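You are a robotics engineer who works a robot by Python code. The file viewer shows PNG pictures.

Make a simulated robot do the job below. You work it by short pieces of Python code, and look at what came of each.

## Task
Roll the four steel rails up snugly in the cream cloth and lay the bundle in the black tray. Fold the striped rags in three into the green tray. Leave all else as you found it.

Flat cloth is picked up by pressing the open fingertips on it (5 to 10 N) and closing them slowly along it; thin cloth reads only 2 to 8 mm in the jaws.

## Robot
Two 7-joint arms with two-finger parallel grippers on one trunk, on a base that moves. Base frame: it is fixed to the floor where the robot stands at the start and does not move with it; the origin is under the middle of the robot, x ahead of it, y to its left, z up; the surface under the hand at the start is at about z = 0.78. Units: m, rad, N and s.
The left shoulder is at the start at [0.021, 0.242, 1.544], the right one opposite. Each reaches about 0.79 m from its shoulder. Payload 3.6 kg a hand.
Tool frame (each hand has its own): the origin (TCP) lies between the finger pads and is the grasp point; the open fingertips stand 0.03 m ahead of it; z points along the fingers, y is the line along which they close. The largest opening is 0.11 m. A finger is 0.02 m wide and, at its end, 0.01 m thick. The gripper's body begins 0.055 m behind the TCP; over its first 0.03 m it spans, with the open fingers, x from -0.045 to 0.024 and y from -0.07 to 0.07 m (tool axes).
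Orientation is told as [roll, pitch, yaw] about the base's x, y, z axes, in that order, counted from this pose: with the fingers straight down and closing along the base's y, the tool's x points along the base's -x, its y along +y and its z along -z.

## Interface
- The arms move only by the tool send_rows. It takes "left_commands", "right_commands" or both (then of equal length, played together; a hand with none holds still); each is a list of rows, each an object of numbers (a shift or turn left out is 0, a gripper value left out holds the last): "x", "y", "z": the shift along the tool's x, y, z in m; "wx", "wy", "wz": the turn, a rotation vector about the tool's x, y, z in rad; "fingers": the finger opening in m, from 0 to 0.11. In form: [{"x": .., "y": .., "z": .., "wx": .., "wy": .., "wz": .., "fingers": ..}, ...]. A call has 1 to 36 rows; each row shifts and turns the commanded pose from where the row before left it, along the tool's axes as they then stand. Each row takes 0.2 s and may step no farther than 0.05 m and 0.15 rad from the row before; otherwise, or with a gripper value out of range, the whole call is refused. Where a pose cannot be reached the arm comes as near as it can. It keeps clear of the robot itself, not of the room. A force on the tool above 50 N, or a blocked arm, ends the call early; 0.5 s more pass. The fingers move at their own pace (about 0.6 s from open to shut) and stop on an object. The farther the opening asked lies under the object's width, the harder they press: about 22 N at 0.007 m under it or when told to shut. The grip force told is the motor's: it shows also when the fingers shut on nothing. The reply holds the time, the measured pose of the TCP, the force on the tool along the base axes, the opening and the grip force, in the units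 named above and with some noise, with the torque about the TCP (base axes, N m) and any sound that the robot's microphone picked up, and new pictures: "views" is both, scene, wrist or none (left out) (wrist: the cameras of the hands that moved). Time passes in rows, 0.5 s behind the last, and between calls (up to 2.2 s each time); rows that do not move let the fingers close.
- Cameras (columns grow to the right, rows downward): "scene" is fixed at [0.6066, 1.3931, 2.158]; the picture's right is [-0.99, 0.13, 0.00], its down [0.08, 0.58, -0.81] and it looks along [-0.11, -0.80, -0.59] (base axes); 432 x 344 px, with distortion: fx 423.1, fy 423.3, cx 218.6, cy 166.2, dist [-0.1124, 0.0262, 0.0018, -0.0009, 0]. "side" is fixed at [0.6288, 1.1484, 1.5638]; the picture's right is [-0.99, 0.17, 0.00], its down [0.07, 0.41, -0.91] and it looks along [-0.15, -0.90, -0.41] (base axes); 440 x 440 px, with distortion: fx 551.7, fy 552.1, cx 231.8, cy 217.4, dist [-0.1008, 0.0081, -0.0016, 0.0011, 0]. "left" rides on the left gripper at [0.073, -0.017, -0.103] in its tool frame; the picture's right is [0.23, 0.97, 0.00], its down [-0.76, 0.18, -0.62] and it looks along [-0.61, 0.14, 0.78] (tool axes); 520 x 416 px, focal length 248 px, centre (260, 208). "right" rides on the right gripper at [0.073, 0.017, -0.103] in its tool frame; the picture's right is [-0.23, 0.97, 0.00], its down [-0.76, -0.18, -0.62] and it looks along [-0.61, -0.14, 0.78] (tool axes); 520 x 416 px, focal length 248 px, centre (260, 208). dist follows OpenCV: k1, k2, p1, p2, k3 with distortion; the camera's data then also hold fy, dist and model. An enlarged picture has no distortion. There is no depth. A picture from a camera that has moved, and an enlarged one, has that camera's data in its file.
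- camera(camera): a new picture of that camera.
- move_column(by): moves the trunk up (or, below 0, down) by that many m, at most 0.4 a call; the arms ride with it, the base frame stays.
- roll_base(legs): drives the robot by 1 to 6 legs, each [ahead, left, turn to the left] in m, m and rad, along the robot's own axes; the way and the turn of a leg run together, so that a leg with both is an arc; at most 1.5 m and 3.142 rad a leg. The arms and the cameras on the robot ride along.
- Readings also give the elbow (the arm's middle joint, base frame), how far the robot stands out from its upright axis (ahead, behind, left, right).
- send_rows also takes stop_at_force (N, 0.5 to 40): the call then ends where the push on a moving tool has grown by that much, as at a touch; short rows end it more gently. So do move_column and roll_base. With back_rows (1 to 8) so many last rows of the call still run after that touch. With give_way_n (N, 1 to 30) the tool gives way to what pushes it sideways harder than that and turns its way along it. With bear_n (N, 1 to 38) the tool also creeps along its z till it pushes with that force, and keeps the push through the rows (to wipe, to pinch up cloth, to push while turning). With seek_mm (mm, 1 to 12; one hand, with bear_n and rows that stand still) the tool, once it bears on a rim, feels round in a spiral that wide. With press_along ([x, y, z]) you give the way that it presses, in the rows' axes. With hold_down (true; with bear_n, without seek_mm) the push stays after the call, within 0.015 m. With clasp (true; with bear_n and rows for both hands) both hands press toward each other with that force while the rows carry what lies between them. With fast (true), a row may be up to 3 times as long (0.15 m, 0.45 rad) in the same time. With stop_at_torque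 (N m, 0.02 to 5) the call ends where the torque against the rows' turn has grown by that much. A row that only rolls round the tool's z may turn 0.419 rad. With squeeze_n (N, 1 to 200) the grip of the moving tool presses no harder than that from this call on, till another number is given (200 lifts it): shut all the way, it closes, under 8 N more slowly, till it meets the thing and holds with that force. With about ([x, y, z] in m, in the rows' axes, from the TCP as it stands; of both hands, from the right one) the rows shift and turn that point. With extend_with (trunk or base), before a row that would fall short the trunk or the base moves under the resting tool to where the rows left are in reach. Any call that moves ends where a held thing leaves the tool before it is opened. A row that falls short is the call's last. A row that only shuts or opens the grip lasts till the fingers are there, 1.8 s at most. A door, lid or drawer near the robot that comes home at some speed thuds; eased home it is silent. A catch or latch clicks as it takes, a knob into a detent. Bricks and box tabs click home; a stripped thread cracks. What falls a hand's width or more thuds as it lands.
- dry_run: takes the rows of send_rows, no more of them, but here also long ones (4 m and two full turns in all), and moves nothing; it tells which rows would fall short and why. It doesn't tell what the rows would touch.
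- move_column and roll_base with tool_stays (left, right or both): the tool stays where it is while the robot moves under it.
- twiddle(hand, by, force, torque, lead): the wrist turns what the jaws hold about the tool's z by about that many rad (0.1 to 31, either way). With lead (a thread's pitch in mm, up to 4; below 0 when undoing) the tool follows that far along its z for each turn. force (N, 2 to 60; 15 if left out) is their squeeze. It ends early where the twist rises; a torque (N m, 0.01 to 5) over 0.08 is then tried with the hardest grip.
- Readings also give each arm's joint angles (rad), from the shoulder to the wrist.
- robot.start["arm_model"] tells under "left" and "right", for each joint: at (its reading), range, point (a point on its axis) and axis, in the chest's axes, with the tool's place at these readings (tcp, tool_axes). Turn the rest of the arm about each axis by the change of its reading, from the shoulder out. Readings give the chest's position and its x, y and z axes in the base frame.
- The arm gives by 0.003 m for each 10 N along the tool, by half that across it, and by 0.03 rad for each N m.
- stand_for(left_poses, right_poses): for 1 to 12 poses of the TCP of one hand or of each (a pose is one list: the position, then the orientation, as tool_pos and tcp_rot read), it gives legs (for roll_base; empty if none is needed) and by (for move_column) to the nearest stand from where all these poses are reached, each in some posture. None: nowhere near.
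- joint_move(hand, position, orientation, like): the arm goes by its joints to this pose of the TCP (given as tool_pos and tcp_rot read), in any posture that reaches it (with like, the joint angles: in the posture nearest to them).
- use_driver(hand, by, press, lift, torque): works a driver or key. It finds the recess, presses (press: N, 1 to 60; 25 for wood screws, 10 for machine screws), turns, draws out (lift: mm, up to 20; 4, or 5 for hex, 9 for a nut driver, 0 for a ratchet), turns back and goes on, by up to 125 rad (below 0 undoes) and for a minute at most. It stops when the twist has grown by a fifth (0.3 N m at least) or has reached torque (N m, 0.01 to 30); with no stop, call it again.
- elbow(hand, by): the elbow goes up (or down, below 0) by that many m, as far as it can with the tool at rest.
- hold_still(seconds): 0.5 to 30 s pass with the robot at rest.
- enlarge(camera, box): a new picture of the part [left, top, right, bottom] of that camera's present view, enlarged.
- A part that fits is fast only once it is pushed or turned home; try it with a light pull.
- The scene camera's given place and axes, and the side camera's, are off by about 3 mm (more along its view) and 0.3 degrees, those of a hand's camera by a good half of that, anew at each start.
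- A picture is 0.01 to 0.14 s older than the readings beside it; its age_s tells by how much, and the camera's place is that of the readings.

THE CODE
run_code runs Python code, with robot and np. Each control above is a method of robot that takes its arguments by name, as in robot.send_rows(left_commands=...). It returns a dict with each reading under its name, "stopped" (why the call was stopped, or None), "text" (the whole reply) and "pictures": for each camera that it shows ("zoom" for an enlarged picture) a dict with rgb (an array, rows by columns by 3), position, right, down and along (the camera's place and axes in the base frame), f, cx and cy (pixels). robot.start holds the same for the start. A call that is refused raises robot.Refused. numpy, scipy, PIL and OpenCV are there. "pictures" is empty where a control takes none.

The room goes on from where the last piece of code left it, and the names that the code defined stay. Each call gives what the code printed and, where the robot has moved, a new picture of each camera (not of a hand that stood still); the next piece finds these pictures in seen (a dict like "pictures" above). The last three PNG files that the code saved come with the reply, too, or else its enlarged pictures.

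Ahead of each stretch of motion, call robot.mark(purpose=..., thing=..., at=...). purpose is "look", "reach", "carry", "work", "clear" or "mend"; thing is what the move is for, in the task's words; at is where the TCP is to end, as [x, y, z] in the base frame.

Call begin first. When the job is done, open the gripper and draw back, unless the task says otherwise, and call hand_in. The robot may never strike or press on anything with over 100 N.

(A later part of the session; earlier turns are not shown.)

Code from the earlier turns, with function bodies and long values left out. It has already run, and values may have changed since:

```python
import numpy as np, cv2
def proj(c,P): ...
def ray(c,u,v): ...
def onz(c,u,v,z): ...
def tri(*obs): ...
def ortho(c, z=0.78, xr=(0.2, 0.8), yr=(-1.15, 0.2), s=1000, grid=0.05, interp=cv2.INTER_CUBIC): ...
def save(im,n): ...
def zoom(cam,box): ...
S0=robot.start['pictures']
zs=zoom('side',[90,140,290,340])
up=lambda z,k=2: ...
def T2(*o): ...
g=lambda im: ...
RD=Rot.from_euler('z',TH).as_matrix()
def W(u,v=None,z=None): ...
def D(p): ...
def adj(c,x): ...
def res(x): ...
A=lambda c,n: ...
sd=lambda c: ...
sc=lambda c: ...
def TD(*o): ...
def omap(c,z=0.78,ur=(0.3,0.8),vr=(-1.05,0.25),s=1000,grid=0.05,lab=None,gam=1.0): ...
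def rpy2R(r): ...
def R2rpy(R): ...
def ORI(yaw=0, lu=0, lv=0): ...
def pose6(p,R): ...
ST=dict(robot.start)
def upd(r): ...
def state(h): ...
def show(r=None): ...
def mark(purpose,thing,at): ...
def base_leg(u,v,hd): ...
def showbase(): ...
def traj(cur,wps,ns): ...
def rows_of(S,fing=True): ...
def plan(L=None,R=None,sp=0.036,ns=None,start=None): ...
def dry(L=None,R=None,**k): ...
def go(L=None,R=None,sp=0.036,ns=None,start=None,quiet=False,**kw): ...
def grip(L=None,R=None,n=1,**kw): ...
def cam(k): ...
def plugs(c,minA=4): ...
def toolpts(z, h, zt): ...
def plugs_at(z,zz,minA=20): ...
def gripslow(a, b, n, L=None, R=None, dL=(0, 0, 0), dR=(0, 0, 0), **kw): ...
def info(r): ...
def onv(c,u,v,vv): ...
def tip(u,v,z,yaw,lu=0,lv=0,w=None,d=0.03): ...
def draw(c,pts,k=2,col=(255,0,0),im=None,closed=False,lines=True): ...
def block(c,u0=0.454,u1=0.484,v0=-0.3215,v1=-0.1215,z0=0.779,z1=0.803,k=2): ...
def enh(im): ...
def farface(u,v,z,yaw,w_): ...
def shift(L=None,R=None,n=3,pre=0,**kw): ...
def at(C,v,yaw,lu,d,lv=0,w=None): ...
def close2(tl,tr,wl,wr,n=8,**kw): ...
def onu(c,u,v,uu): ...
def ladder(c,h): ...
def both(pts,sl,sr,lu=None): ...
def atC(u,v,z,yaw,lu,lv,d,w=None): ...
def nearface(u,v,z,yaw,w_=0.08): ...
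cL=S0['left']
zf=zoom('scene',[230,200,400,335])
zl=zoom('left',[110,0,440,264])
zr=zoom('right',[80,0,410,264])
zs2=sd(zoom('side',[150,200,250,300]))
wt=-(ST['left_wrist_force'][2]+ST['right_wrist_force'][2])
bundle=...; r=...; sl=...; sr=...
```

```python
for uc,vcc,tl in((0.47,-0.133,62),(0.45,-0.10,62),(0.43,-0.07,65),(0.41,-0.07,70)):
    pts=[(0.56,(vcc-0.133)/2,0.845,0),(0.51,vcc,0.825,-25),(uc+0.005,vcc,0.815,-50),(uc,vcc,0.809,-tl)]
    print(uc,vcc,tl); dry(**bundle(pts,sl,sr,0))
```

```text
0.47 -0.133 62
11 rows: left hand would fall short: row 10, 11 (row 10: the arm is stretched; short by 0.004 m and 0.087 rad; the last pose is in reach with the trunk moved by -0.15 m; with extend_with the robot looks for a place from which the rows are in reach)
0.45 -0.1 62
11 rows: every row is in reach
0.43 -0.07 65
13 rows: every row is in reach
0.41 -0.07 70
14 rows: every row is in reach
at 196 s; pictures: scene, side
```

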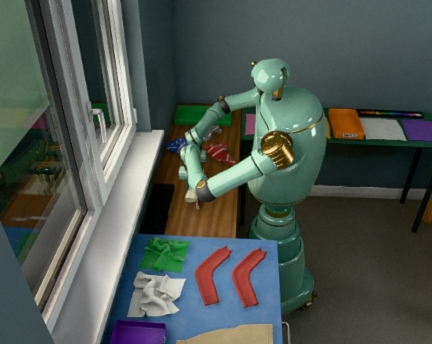

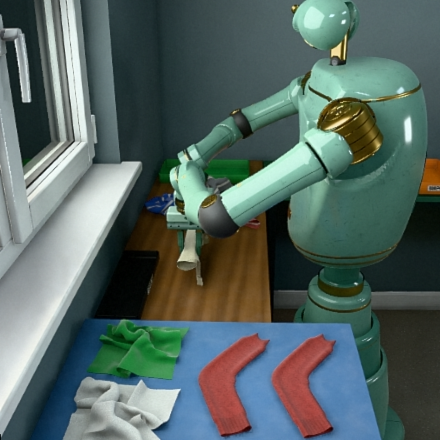

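```python
import time, inspect
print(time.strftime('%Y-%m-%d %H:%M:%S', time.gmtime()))
print(state('left') if 'left' in ST else state('L'))
print(sl,sr)
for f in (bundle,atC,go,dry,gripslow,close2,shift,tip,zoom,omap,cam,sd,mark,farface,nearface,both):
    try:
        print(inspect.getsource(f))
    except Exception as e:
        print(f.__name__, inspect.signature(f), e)
```

```text
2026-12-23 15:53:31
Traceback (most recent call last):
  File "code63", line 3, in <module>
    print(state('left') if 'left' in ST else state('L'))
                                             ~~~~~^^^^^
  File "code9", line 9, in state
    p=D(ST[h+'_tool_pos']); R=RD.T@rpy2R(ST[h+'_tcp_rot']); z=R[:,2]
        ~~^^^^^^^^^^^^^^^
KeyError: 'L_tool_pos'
at 196 s; pictures: none, as the robot has not moved
```

```python
print(list(ST.keys()))
print(state('left'),state('right'))
print(sl,sr)
```

```text
['stopped', 'text', 't', 'left_tool_pos', 'left_tcp_rot', 'left_wrist_force', 'left_ft_torque', 'left_gripper_width', 'left_gripper_force', 'left_joint angles', 'left_elbow', 'right_tool_pos', 'right_tcp_rot', 'right_wrist_force', 'right_ft_torque', 'right_gripper_width', 'right_gripper_force', 'right_joint angles', 'right_elbow', 'trunk travel left (down, up)', 'robot x, y, heading', 'stands out', 'chest position', 'chest axes', 'pictures', 'arm_model', 'left hand out of reach, approached as far as the arm can', "left joints allow a turn about the tool's z of", "right joints allow a turn about the tool's z of", 'left_mean force', 'right_mean force', 'stopped in row 4 (left hand)', 'stopped in row 4 (right hand)', 'stopped in row 5 (right hand)', 'stopped in row 3 (right hand)']
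[  0.5501  -0.062    0.8854 -89.872    0.2285   0.287    0.0331] [ 0.5474 -0.2045  0.8848 90.2094 -0.1138 -0.2296  0.0331]
[  0.5501  -0.062    0.8854 -89.872    0.2285   0.287    0.0331] [ 0.5474 -0.2045  0.8848 90.2094 -0.1138 -0.2296  0.0331]
<lambda> (c)
<lambda> (z, k=2)
<lambda> (im)
at 196 s; pictures: none, as the robot has not moved
```

```python
cs=cam('side'); cc=cam('scene'); cl=cam('left'); cr=cam('right')
print(cs.keys())
from PIL import Image
def tile(*ims):
    h=max(i.shape[0] for i in ims)
    return np.hstack([np.pad(i,((0,h-i.shape[0]),(0,0),(0,0))) for i in ims])
save(tile(up(cs),up(cc)),'a.png')
save(tile(up(cl),up(cr)),'b.png')
```

```text
dict_keys(['position', 'right', 'down', 'along', 'f', 'cx', 'cy', 'fy', 'dist', 'model', 'age_s', 'rgb'])
at 196 s; pictures: a.png
```

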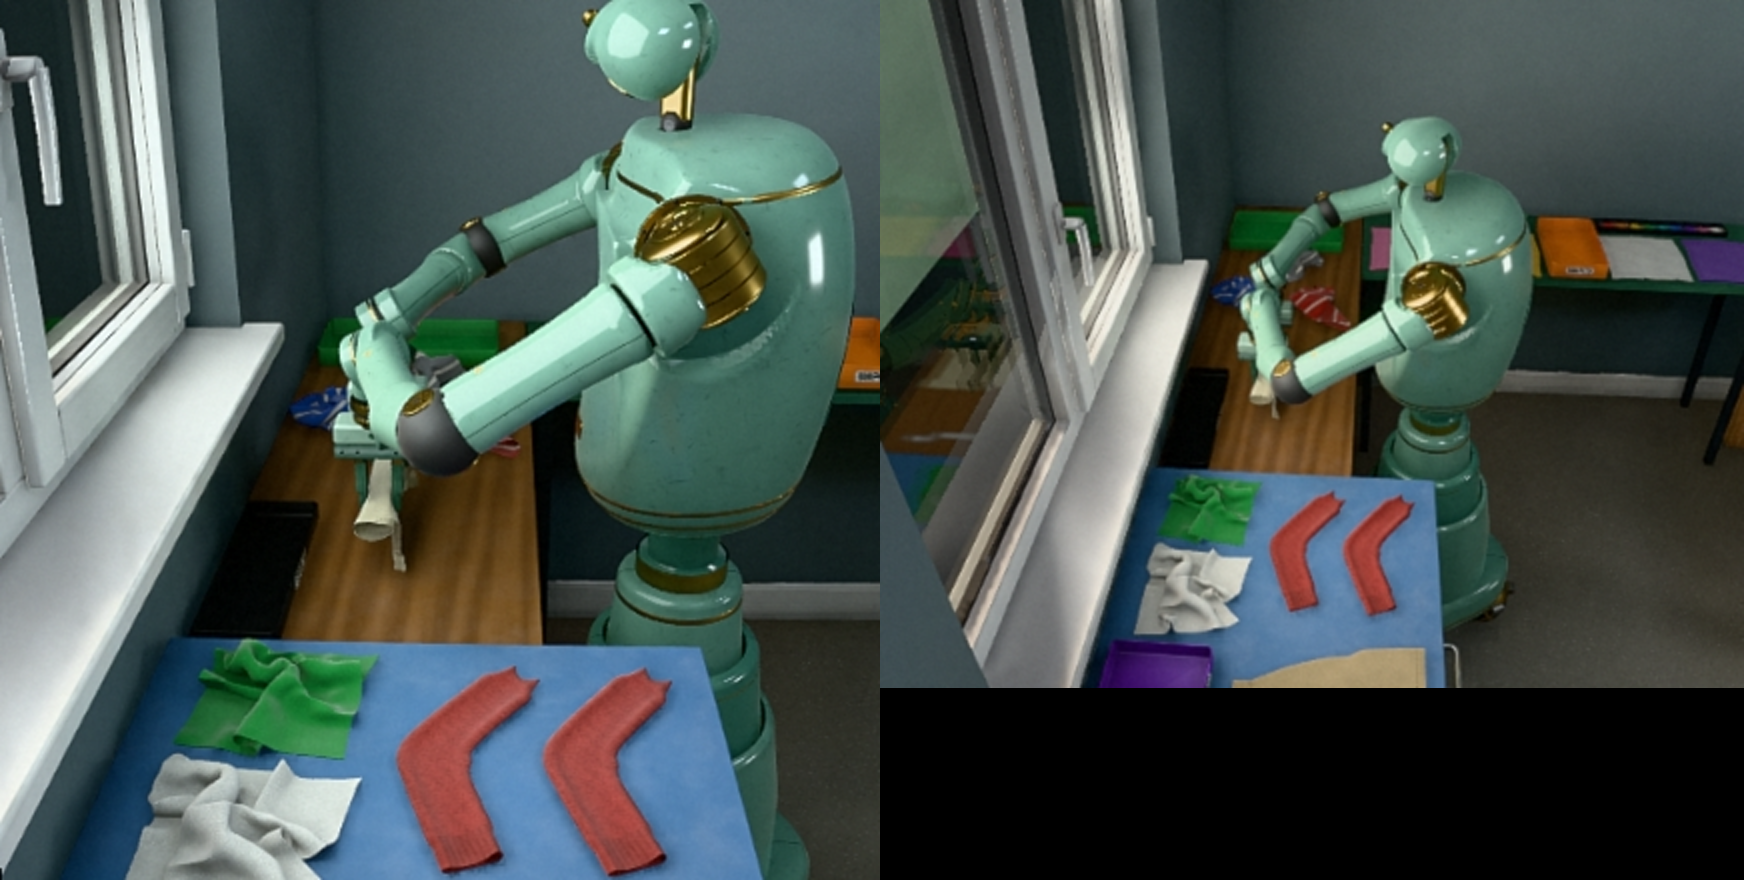

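```python
save(tile(up(cl),up(cr)),'b2.png')
z=zoom('side',[150,210,230,300]); print(z['rgb'].shape)
save(up(z),'z2.png')
```

```text
(440, 440, 3)
at 196 s; pictures: z2.png
```

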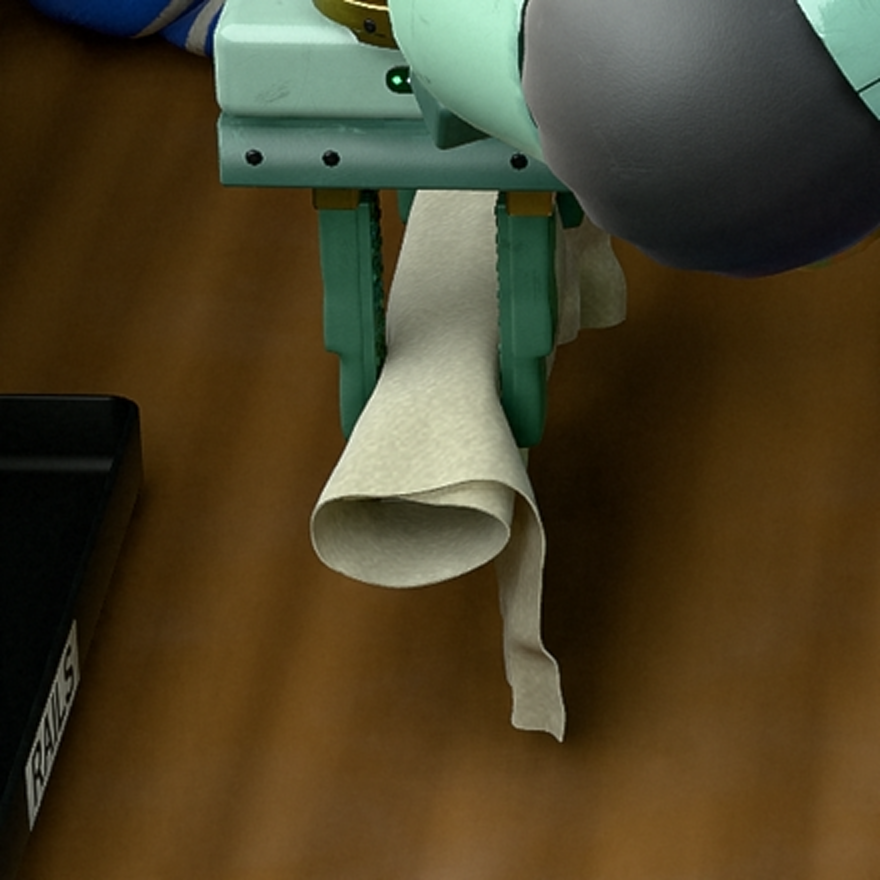

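```python
import os
print(os.getcwd(), [ (f,os.path.getsize(f)) for f in ('b2.png','z2.png','a.png') if os.path.exists(f)])
save(up(cl),'l.png'); save(up(cr),'r.png')
```

```text
/workdir/runs/start0 [('b2.png', 1342865), ('z2.png', 634762), ('a.png', 1356109)]
at 196 s; pictures: l.png, r.png
```

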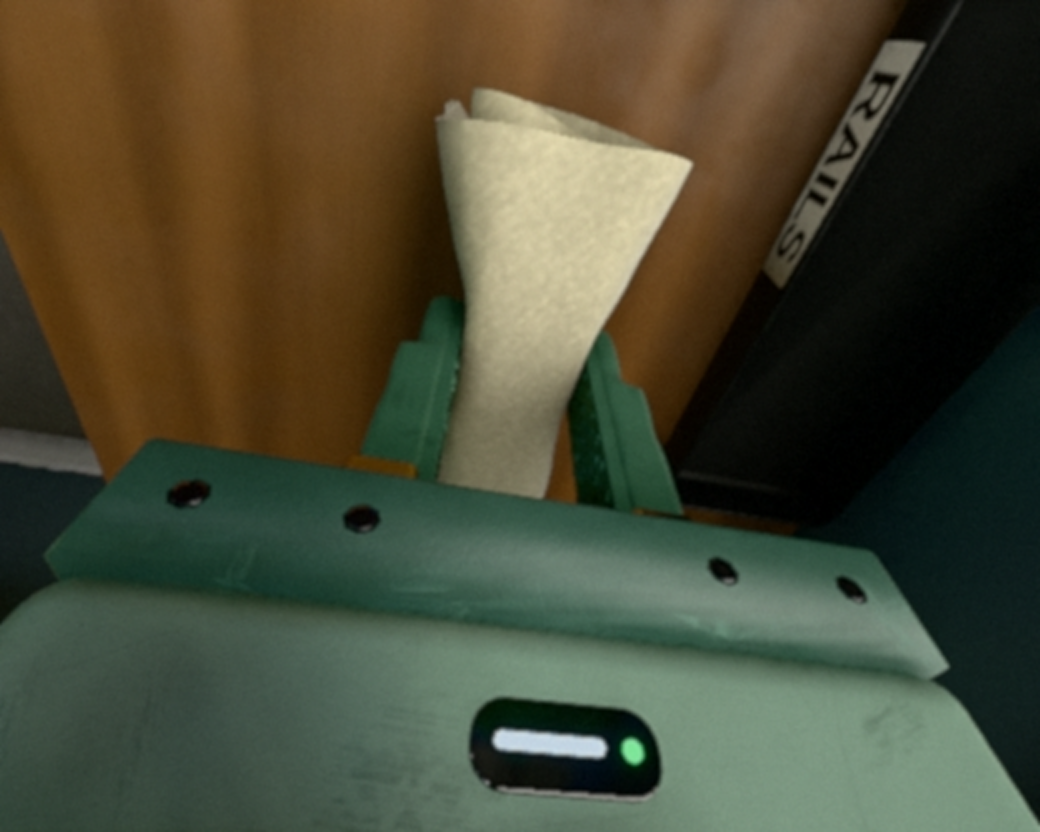

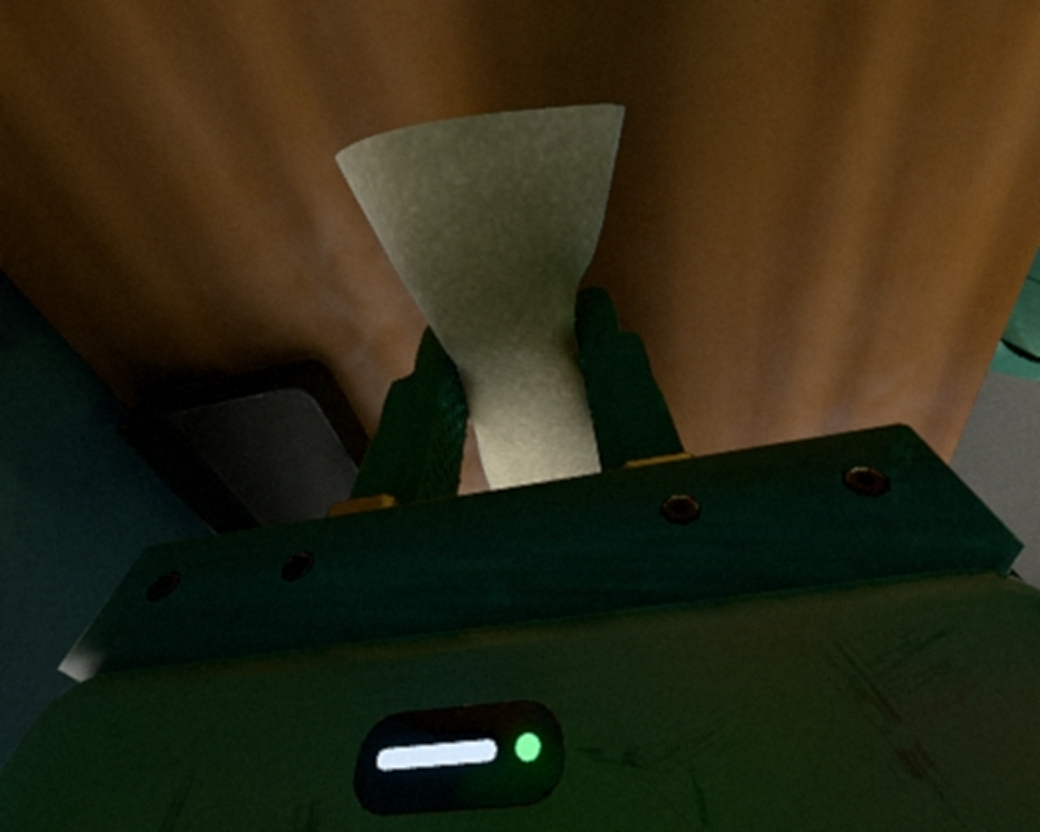

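```python
pts=[(0.5487,-0.133,0.8645,0),(0.535,-0.133,0.853,0),(0.50,-0.133,0.829,0),(0.462,-0.133,0.803,0),(0.445,-0.133,0.7937,0)]
o=bundle(pts,sl,sr,0)
print(type(o))
for a_,b_ in zip(*o): print(np.round(np.array(a_,float),4),np.round(np.array(b_,float),4))
# tail tip from the zoom
zs=sd(z)
print('tip',onv(zs,562/2,740/2,0.017), onv(zs,513/2,725/2,0.017))
print('tube end far',onv(zs,312/2,535/2,0.017),'near',onv(zs,512/2,530/2,0.017))
d_=dry(L=o[0][1:],R=o[1][1:])
```

```text
<class 'dict'>
Traceback (most recent call last):
  File "code68", line 4, in <module>
    for a_,b_ in zip(*o): print(np.round(np.array(a_,float),4),np.round(np.array(b_,float),4))
                                         ~~~~~~~~^^^^^^^^^^
ValueError: could not convert string to float: 'L'
at 196 s; pictures: none, as the robot has not moved
```

```python
for k in o: print(k,[np.round(np.array([np.nan if x is None else x for x in a_],float),4) for a_ in o[k]])
zs=sd(z)
print('tip',onv(zs,562/2,740/2,0.017), onv(zs,513/2,725/2,0.017))
print('tube end far',onv(zs,312/2,535/2,0.017),'near',onv(zs,512/2,530/2,0.017))
d_=dry(**bundle(pts[1:],sl,sr,0))
print(ST['left_wrist_force'],ST['right_wrist_force'])
```

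```text
L [array([  0.5514,  -0.0617,   0.8856, -90.    ,   0.    ,   0.    ,
            nan]), array([  0.5377,  -0.0617,   0.8741, -90.    ,   0.    ,   0.    ,
            nan]), array([  0.5027,  -0.0617,   0.8501, -90.    ,   0.    ,   0.    ,
            nan]), array([  0.4647,  -0.0617,   0.8241, -90.    ,   0.    ,   0.    ,
            nan]), array([  0.4477,  -0.0617,   0.8148, -90.    ,   0.    ,   0.    ,
            nan])]
R [array([ 0.5487, -0.2043,  0.885 , 90.    ,  0.    ,  0.    ,     nan]), array([ 0.535 , -0.2043,  0.8735, 90.    ,  0.    ,  0.    ,     nan]), array([ 0.5   , -0.2043,  0.8495, 90.    ,  0.    ,  0.    ,     nan]), array([ 0.462 , -0.2043,  0.8235, 90.    ,  0.    ,  0.    ,     nan]), array([ 0.445 , -0.2043,  0.8142, 90.    ,  0.    ,  0.    ,     nan])]
tip [0.51   0.017  0.8045] [0.5231 0.017  0.8089]
tube end far [0.5747 0.017  0.8664] near [0.5215 0.017  0.8687]
6 rows: every row is in reach
[0.4, 0.1, -5.4] [-0.7, -0.5, -5.6]
at 196 s; pictures: scene, side
```

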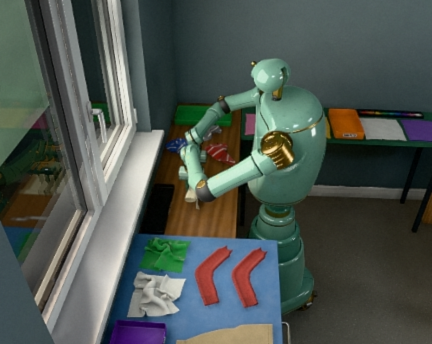

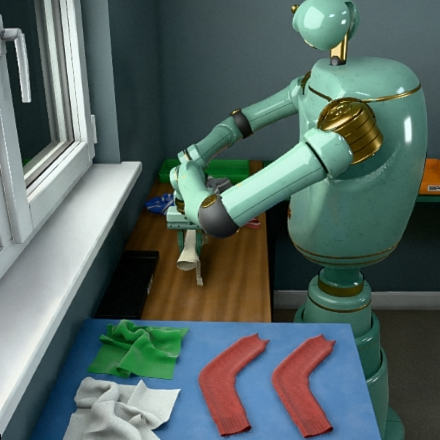

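```python
mark('work','rails in the cream cloth',(0.433,-0.133,0.8145))
pts=[(0.53,-0.133,0.853,0),(0.49,-0.133,0.830,0),(0.455,-0.133,0.810,0)]
r=go(**bundle(pts,sl,sr,0),ns=[2,3,3])
z=zoom('side',[170,230,270,330]); save(up(z),'z.png')
```

```text
["left joints allow a turn about the tool's z of: [3.491, -2.793]", "right joints allow a turn about the tool's z of: [2.793, -3.316]"]
left p [ 0.4574 -0.0607  0.8312] o [-89.8  -0.    0.2] w 0.0331 gf 21.8 F [ 1.5 -0.5 -5.1] elb [0.41 0.22 1.05] q [ 0.91  0.25 -1.56  1.74  1.42 -1.86  0.52]
right p [ 0.455  -0.2028  0.8309] o [90.3 -0.2 -0.1] w 0.0331 gf 22.2 F [-0.9  0.9 -5.6] elb [ 0.38 -0.48  1.08] q [ 0.9   0.66 -1.54  1.99  1.37 -1.72  0.33]
at 198 s; pictures: scene, right, left, side, z.png
```

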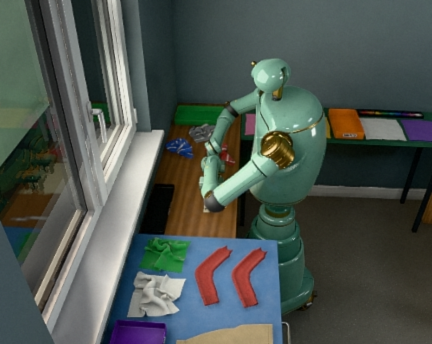

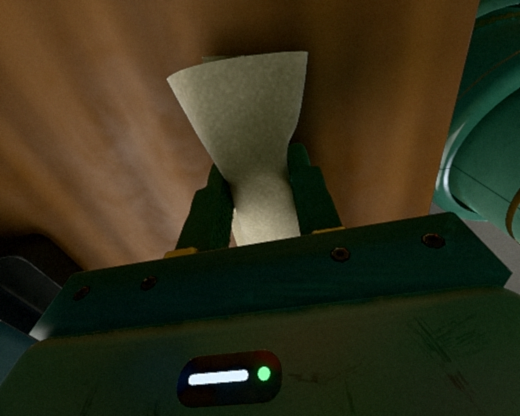

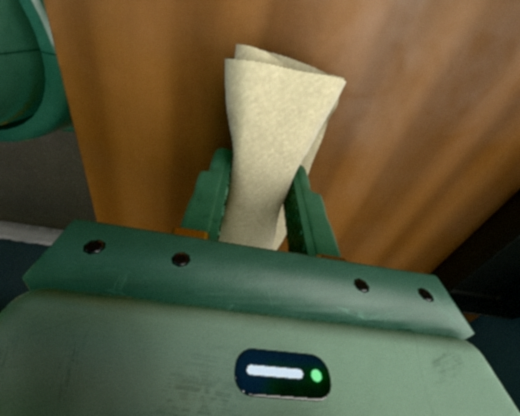

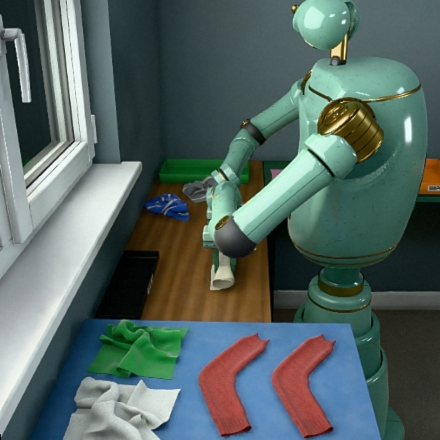

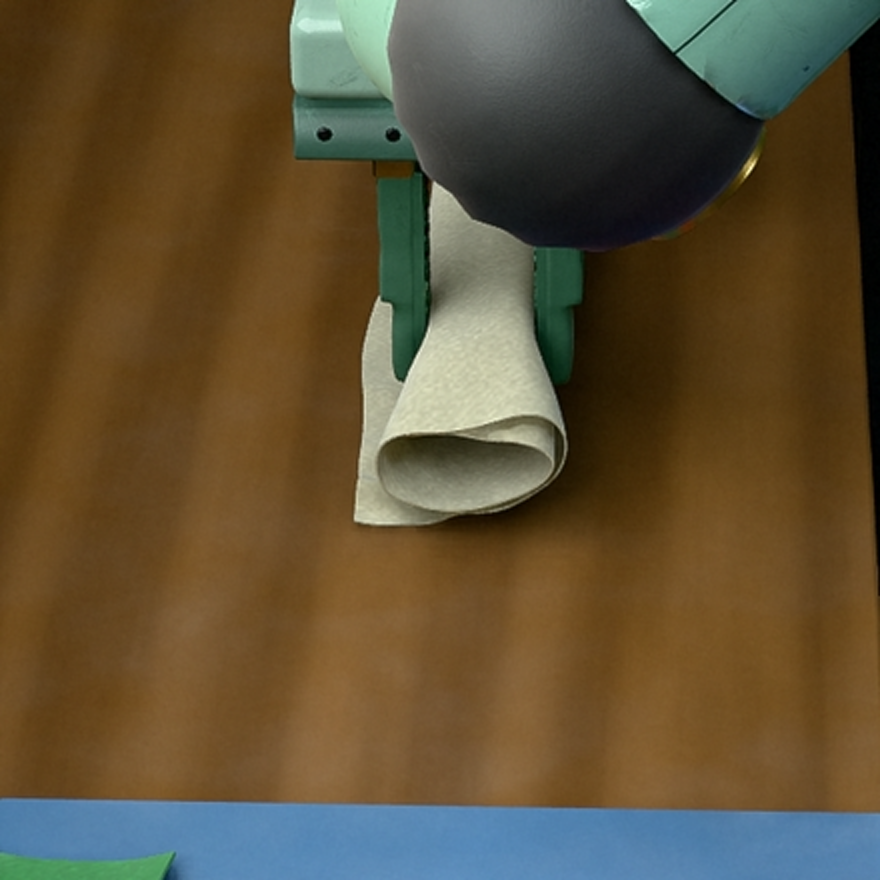

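```python
r=go(**bundle([(0.433,-0.133,0.7965,0),(0.430,-0.133,0.7937,0)],sl,sr,0),ns=[2,1])
z=zoom('side',[180,240,270,330]); save(up(z),'z.png')
```

```text
["left joints allow a turn about the tool's z of: [3.665, -2.793]", "right joints allow a turn about the tool's z of: [3.316, -3.491]"]
left p [ 0.433  -0.0618  0.8153] o [-90.1   0.2  -0.2] w 0.0331 gf 21.9 F [ 2.7 -1.6 -4.5] elb [0.4  0.22 1.04] q [ 0.86  0.25 -1.59  1.76  1.35 -1.83  0.55]
right p [ 0.4301 -0.204   0.8139] o [90.   0.3 -0.1] w 0.0331 gf 22.3 F [-2.2  1.2 -2.4] elb [ 0.37 -0.48  1.07] q [ 0.84  0.67 -1.57  2.02  1.27 -1.7   0.37]
at 200 s; pictures: scene, right, left, side, z.png
```

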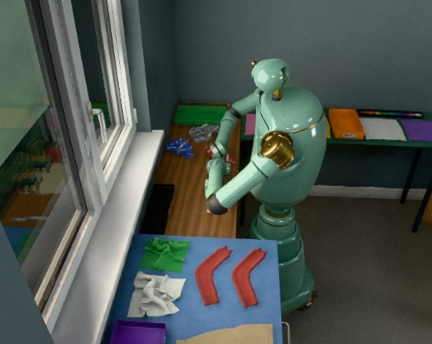

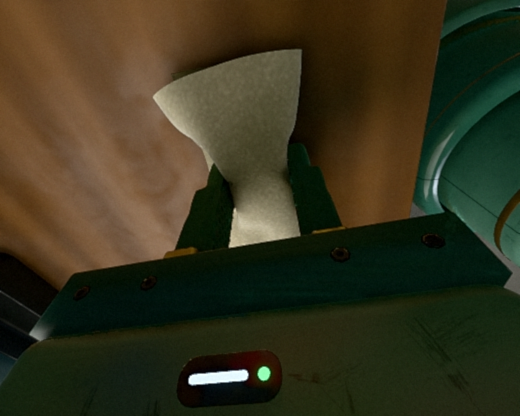

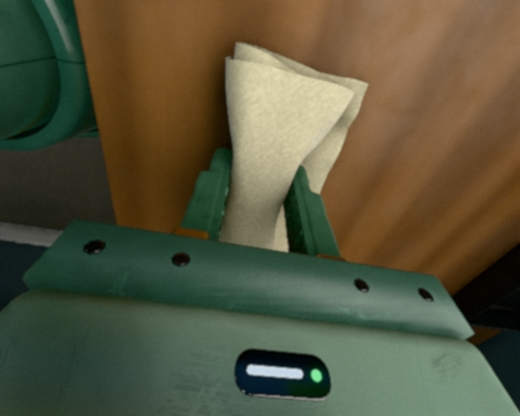

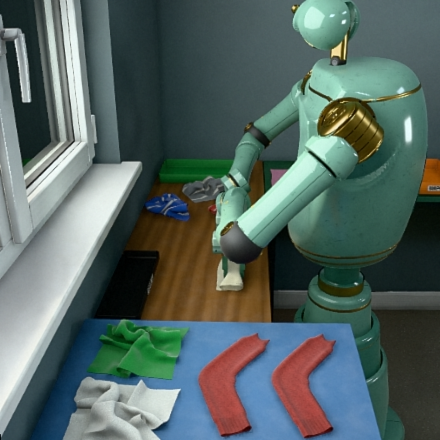

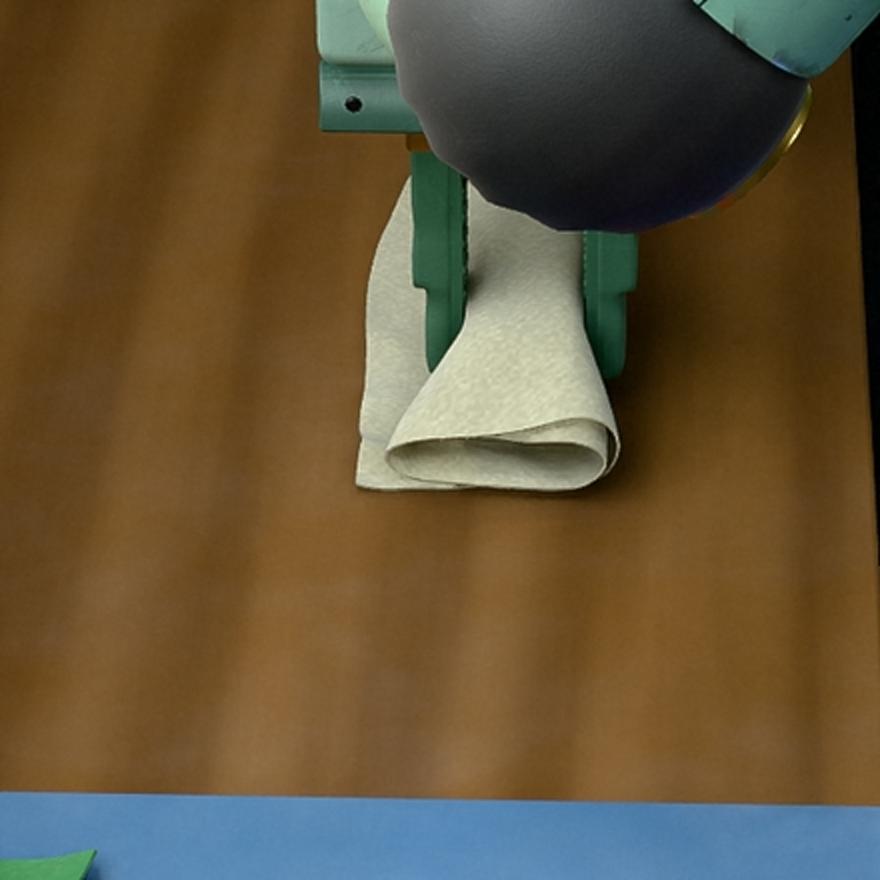

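```python
mark('reach','roll of rails in the cream cloth',(0.412,-0.133,0.840))
vL,vR=-0.0617,-0.2043; du=0.0027
def two(pts):
    # pts: (u,z,w) of the right TCP; left hand alongside
    return dict(L=[(p[0]+du,vL,p[1]+0.0004,-90,0,0,p[2]) for p in pts],R=[(p[0],vR,p[1],90,0,0,p[2]) for p in pts])
r=go(**two([(0.430,0.8135,0.044)]),ns=[2],quiet=True)
print(r['stopped'],r['left_gripper_width'],r['right_gripper_width'])
if not r['stopped']:
    r=go(**two([(0.430,0.846,0.044),(0.421,0.853,0.028),(0.412,0.850,0.012),(0.412,0.841,0.012)]),ns=[2,1,2,1])
z=zoom('side',[180,240,270,330]); save(up(z),'z.png')
```

```text
["left joints allow a turn about the tool's z of: [3.491, -2.793]", "right joints allow a turn about the tool's z of: [2.793, -3.491]"]
None 0.0441 0.0441
["left joints allow a turn about the tool's z of: [3.665, -2.618]", "right joints allow a turn about the tool's z of: [2.618, -3.491]"]
left p [ 0.4148 -0.0617  0.8416] o [-90.1  -0.2   0. ] w 0.0116 gf 0.2 F [ 0.   0.3 -0.1] elb [0.41 0.23 1.05] q [ 0.9   0.26 -1.61  1.88  1.43 -1.92  0.68]
right p [ 0.412  -0.2041  0.841 ] o [90.  -0.1  0. ] w 0.0122 gf 0.0 F [-0.2  0.1  0.2] elb [ 0.37 -0.49  1.08] q [ 0.87  0.7  -1.58  2.14  1.33 -1.78  0.47]
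at 203 s; pictures: scene, right, left, side, z.png
```

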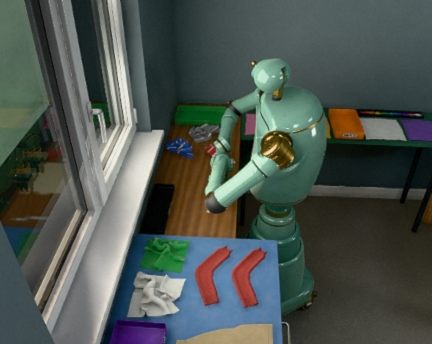

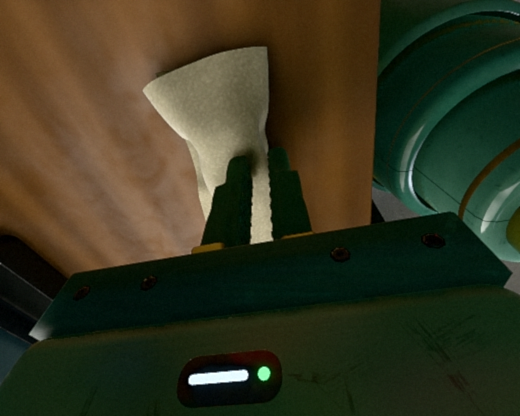

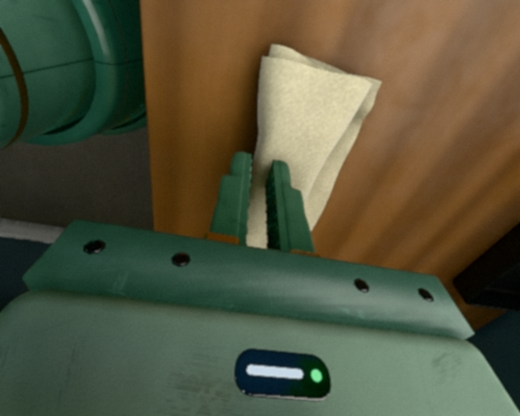

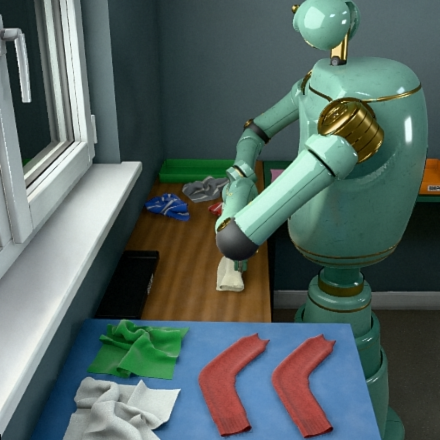

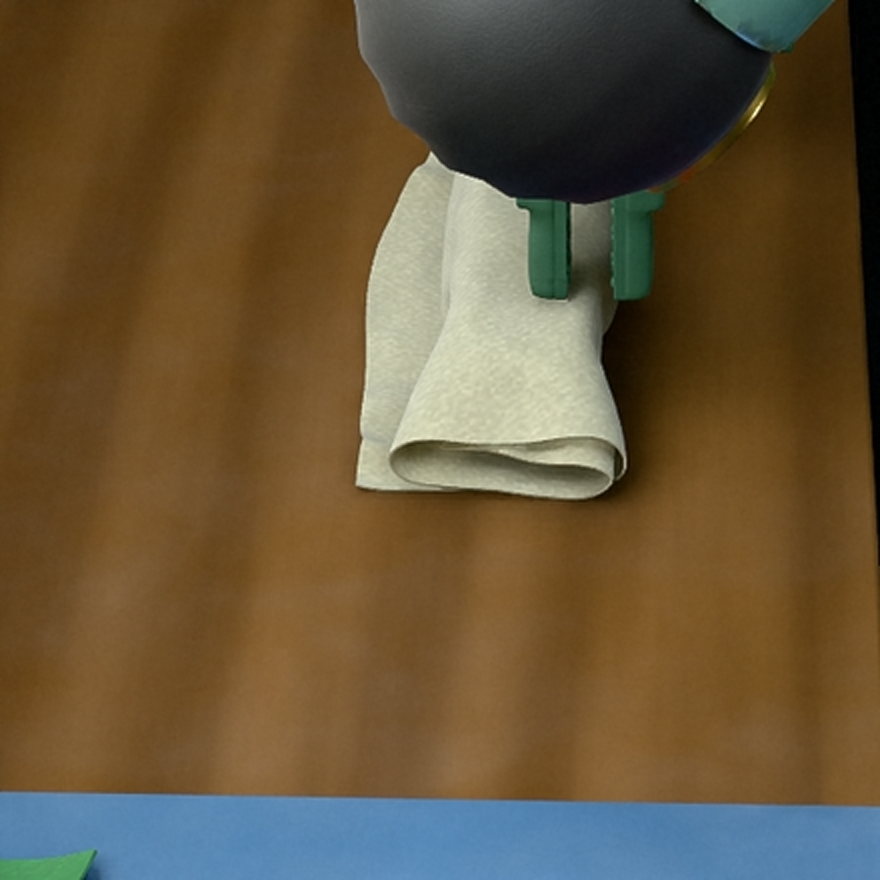

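```python
def trow(h,d):
    R=rpy2R(ST[h+'_tcp_rot']); v=R.T@(RD@np.array(d,float))
    return {'x':float(v[0]),'y':float(v[1]),'z':float(v[2])}
def drag(d,n,pre=0,N=5,**kw):
    L=[{}]*pre+[trow('left',np.array(d)/n)]*n; R=[{}]*pre+[trow('right',np.array(d)/n)]*n
    r=robot.send_rows(left_commands=L,right_commands=R,bear_n=N,**kw); upd(r); print(r['stopped']); show(r); return r
print(trow('left',(0.01,0,0)),trow('right',(0.01,0,0)))
mark('work','roll of rails in the cream cloth',(0.452,-0.133,0.836))
r=drag((0.040,0,0),7,pre=3,N=5)
z=zoom('side',[175,240,265,330]); save(up(z),'z.png')
```

```text
{'x': 1.7454790874355232e-05, 'y': 0.009999939766604474, 'z': -2.9999909299595318e-05} {'x': -3.381335571108243e-06, 'y': -0.009999979428336284, 'z': -1.999998552332704e-05}
None
left p [ 0.4534 -0.0618  0.8369] o [-90.1  -0.3   0. ] w 0.0116 gf 0.2 F [-0.7  0.5  3.4] elb [0.42 0.22 1.06] q [ 0.93  0.25 -1.56  1.76  1.44 -1.86  0.53]
right p [ 0.4515 -0.2038  0.8373] o [90.  -0.2  0.1] w 0.0122 gf 0.5 F [-0.7  0.2  3.9] elb [ 0.38 -0.48  1.08] q [ 0.9   0.67 -1.54  2.02  1.38 -1.73  0.35]
at 205 s; pictures: scene, right, left, side, z.png
```

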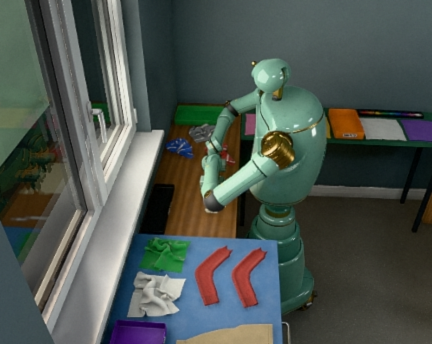

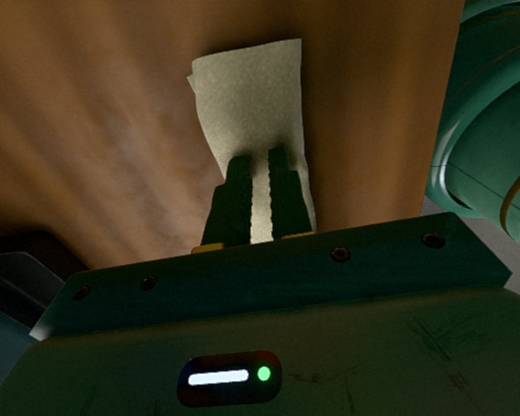

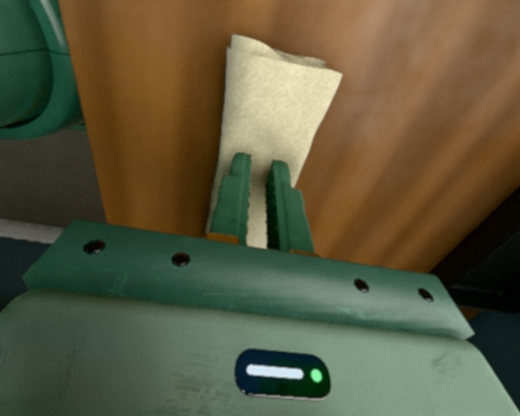

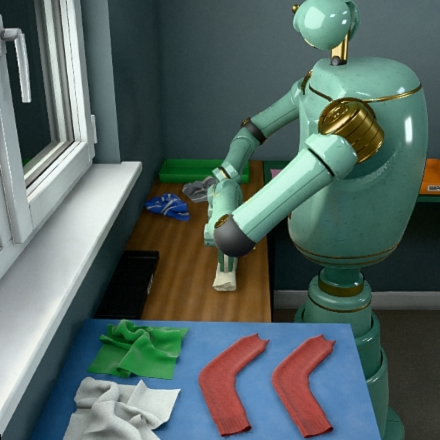

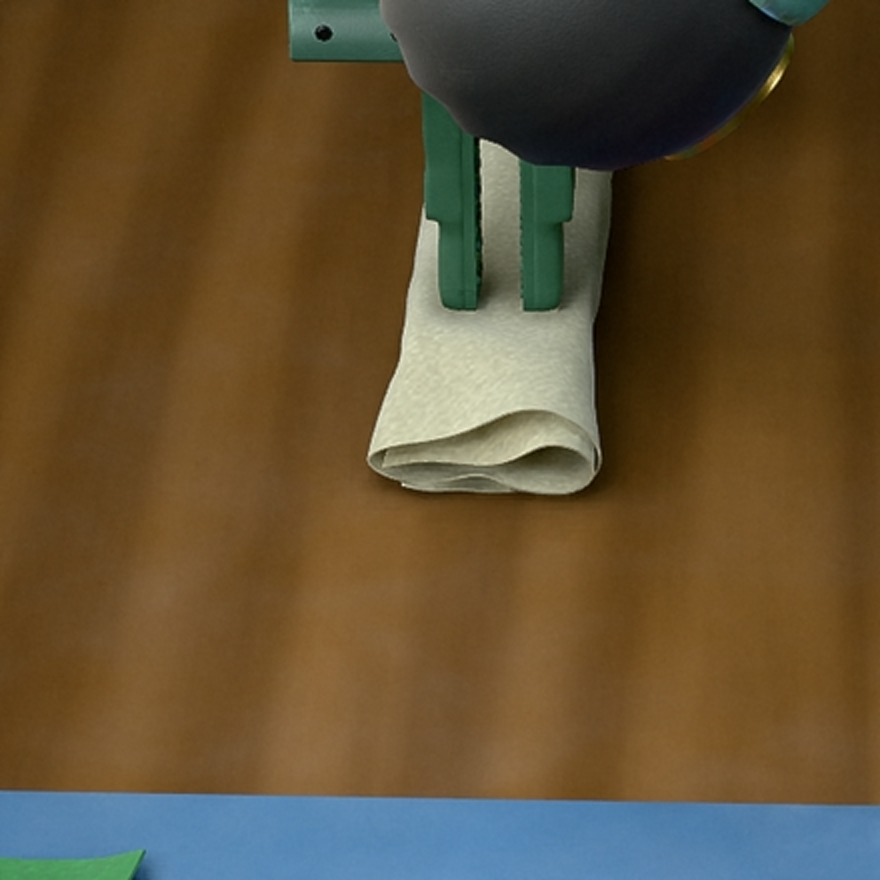

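```python
zs=sd(z)
for nm,(x,y),zz in [('tail tip',(403,487),0.78),('near mid',(604,250),0.785),('far mid',(412,280),0.79),('near end',(602,465),0.788),('far end',(367,460),0.788)]:
    print(nm,onz(zs,x/2,y/2,zz))
zl=zoom('left',[180,20,380,240]); zr=zoom('right',[150,20,350,240])
save(up(zl),'l.png'); save(g(up(zr)),'r.png')
```

```text
tail tip [ 0.4653 -0.0987  0.78  ]
near mid [ 0.3895 -0.2109  0.785 ]
far mid [ 0.449  -0.1943  0.79  ]
near end [ 0.4117 -0.0877  0.788 ]
far end [ 0.4747 -0.1014  0.788 ]
at 205 s; pictures: l.png, r.png
```

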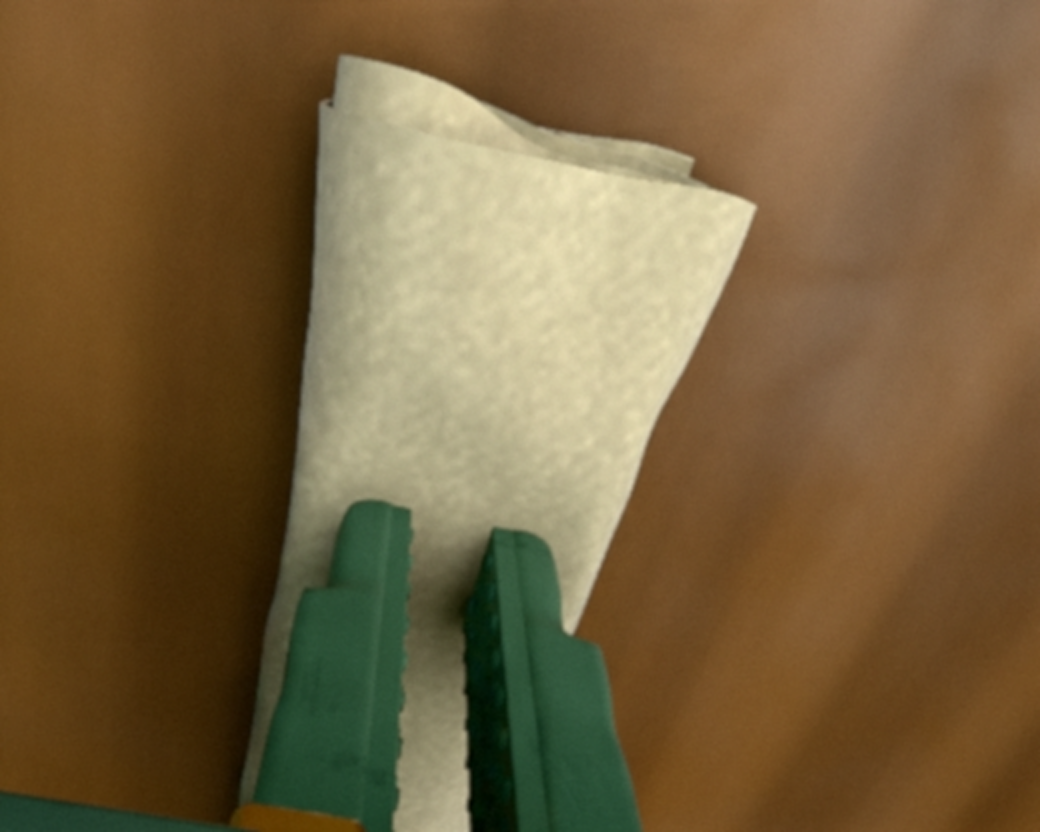

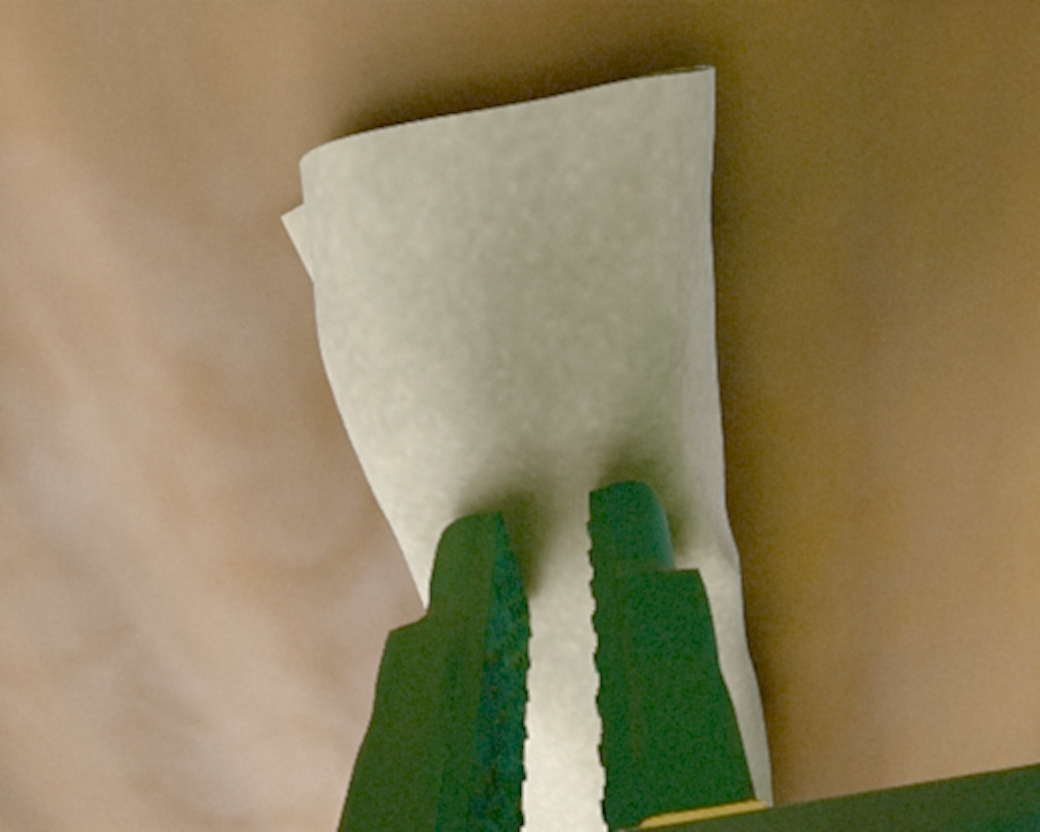

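```python
cl=cam('left'); cr=cam('right')
m1=omap(cl,0.791,(0.38,0.52),(-0.13,0.03),5000,0.01); m2=omap(cr,0.791,(0.38,0.52),(-0.30,-0.14),5000,0.01)
print(type(m1), np.array(m1).shape)
save(tile(np.array(m1),g(np.array(m2))),'m.png')
z2=zoom('scene',[195,190,235,225]); save(up(z2),'z2.png')
z3=zoom('side',[200,255,250,300]); save(up(z3),'z3.png')
```

```text
<class 'numpy.ndarray'> (700, 800, 3)
at 205 s; pictures: m.png, z2.png, z3.png
```

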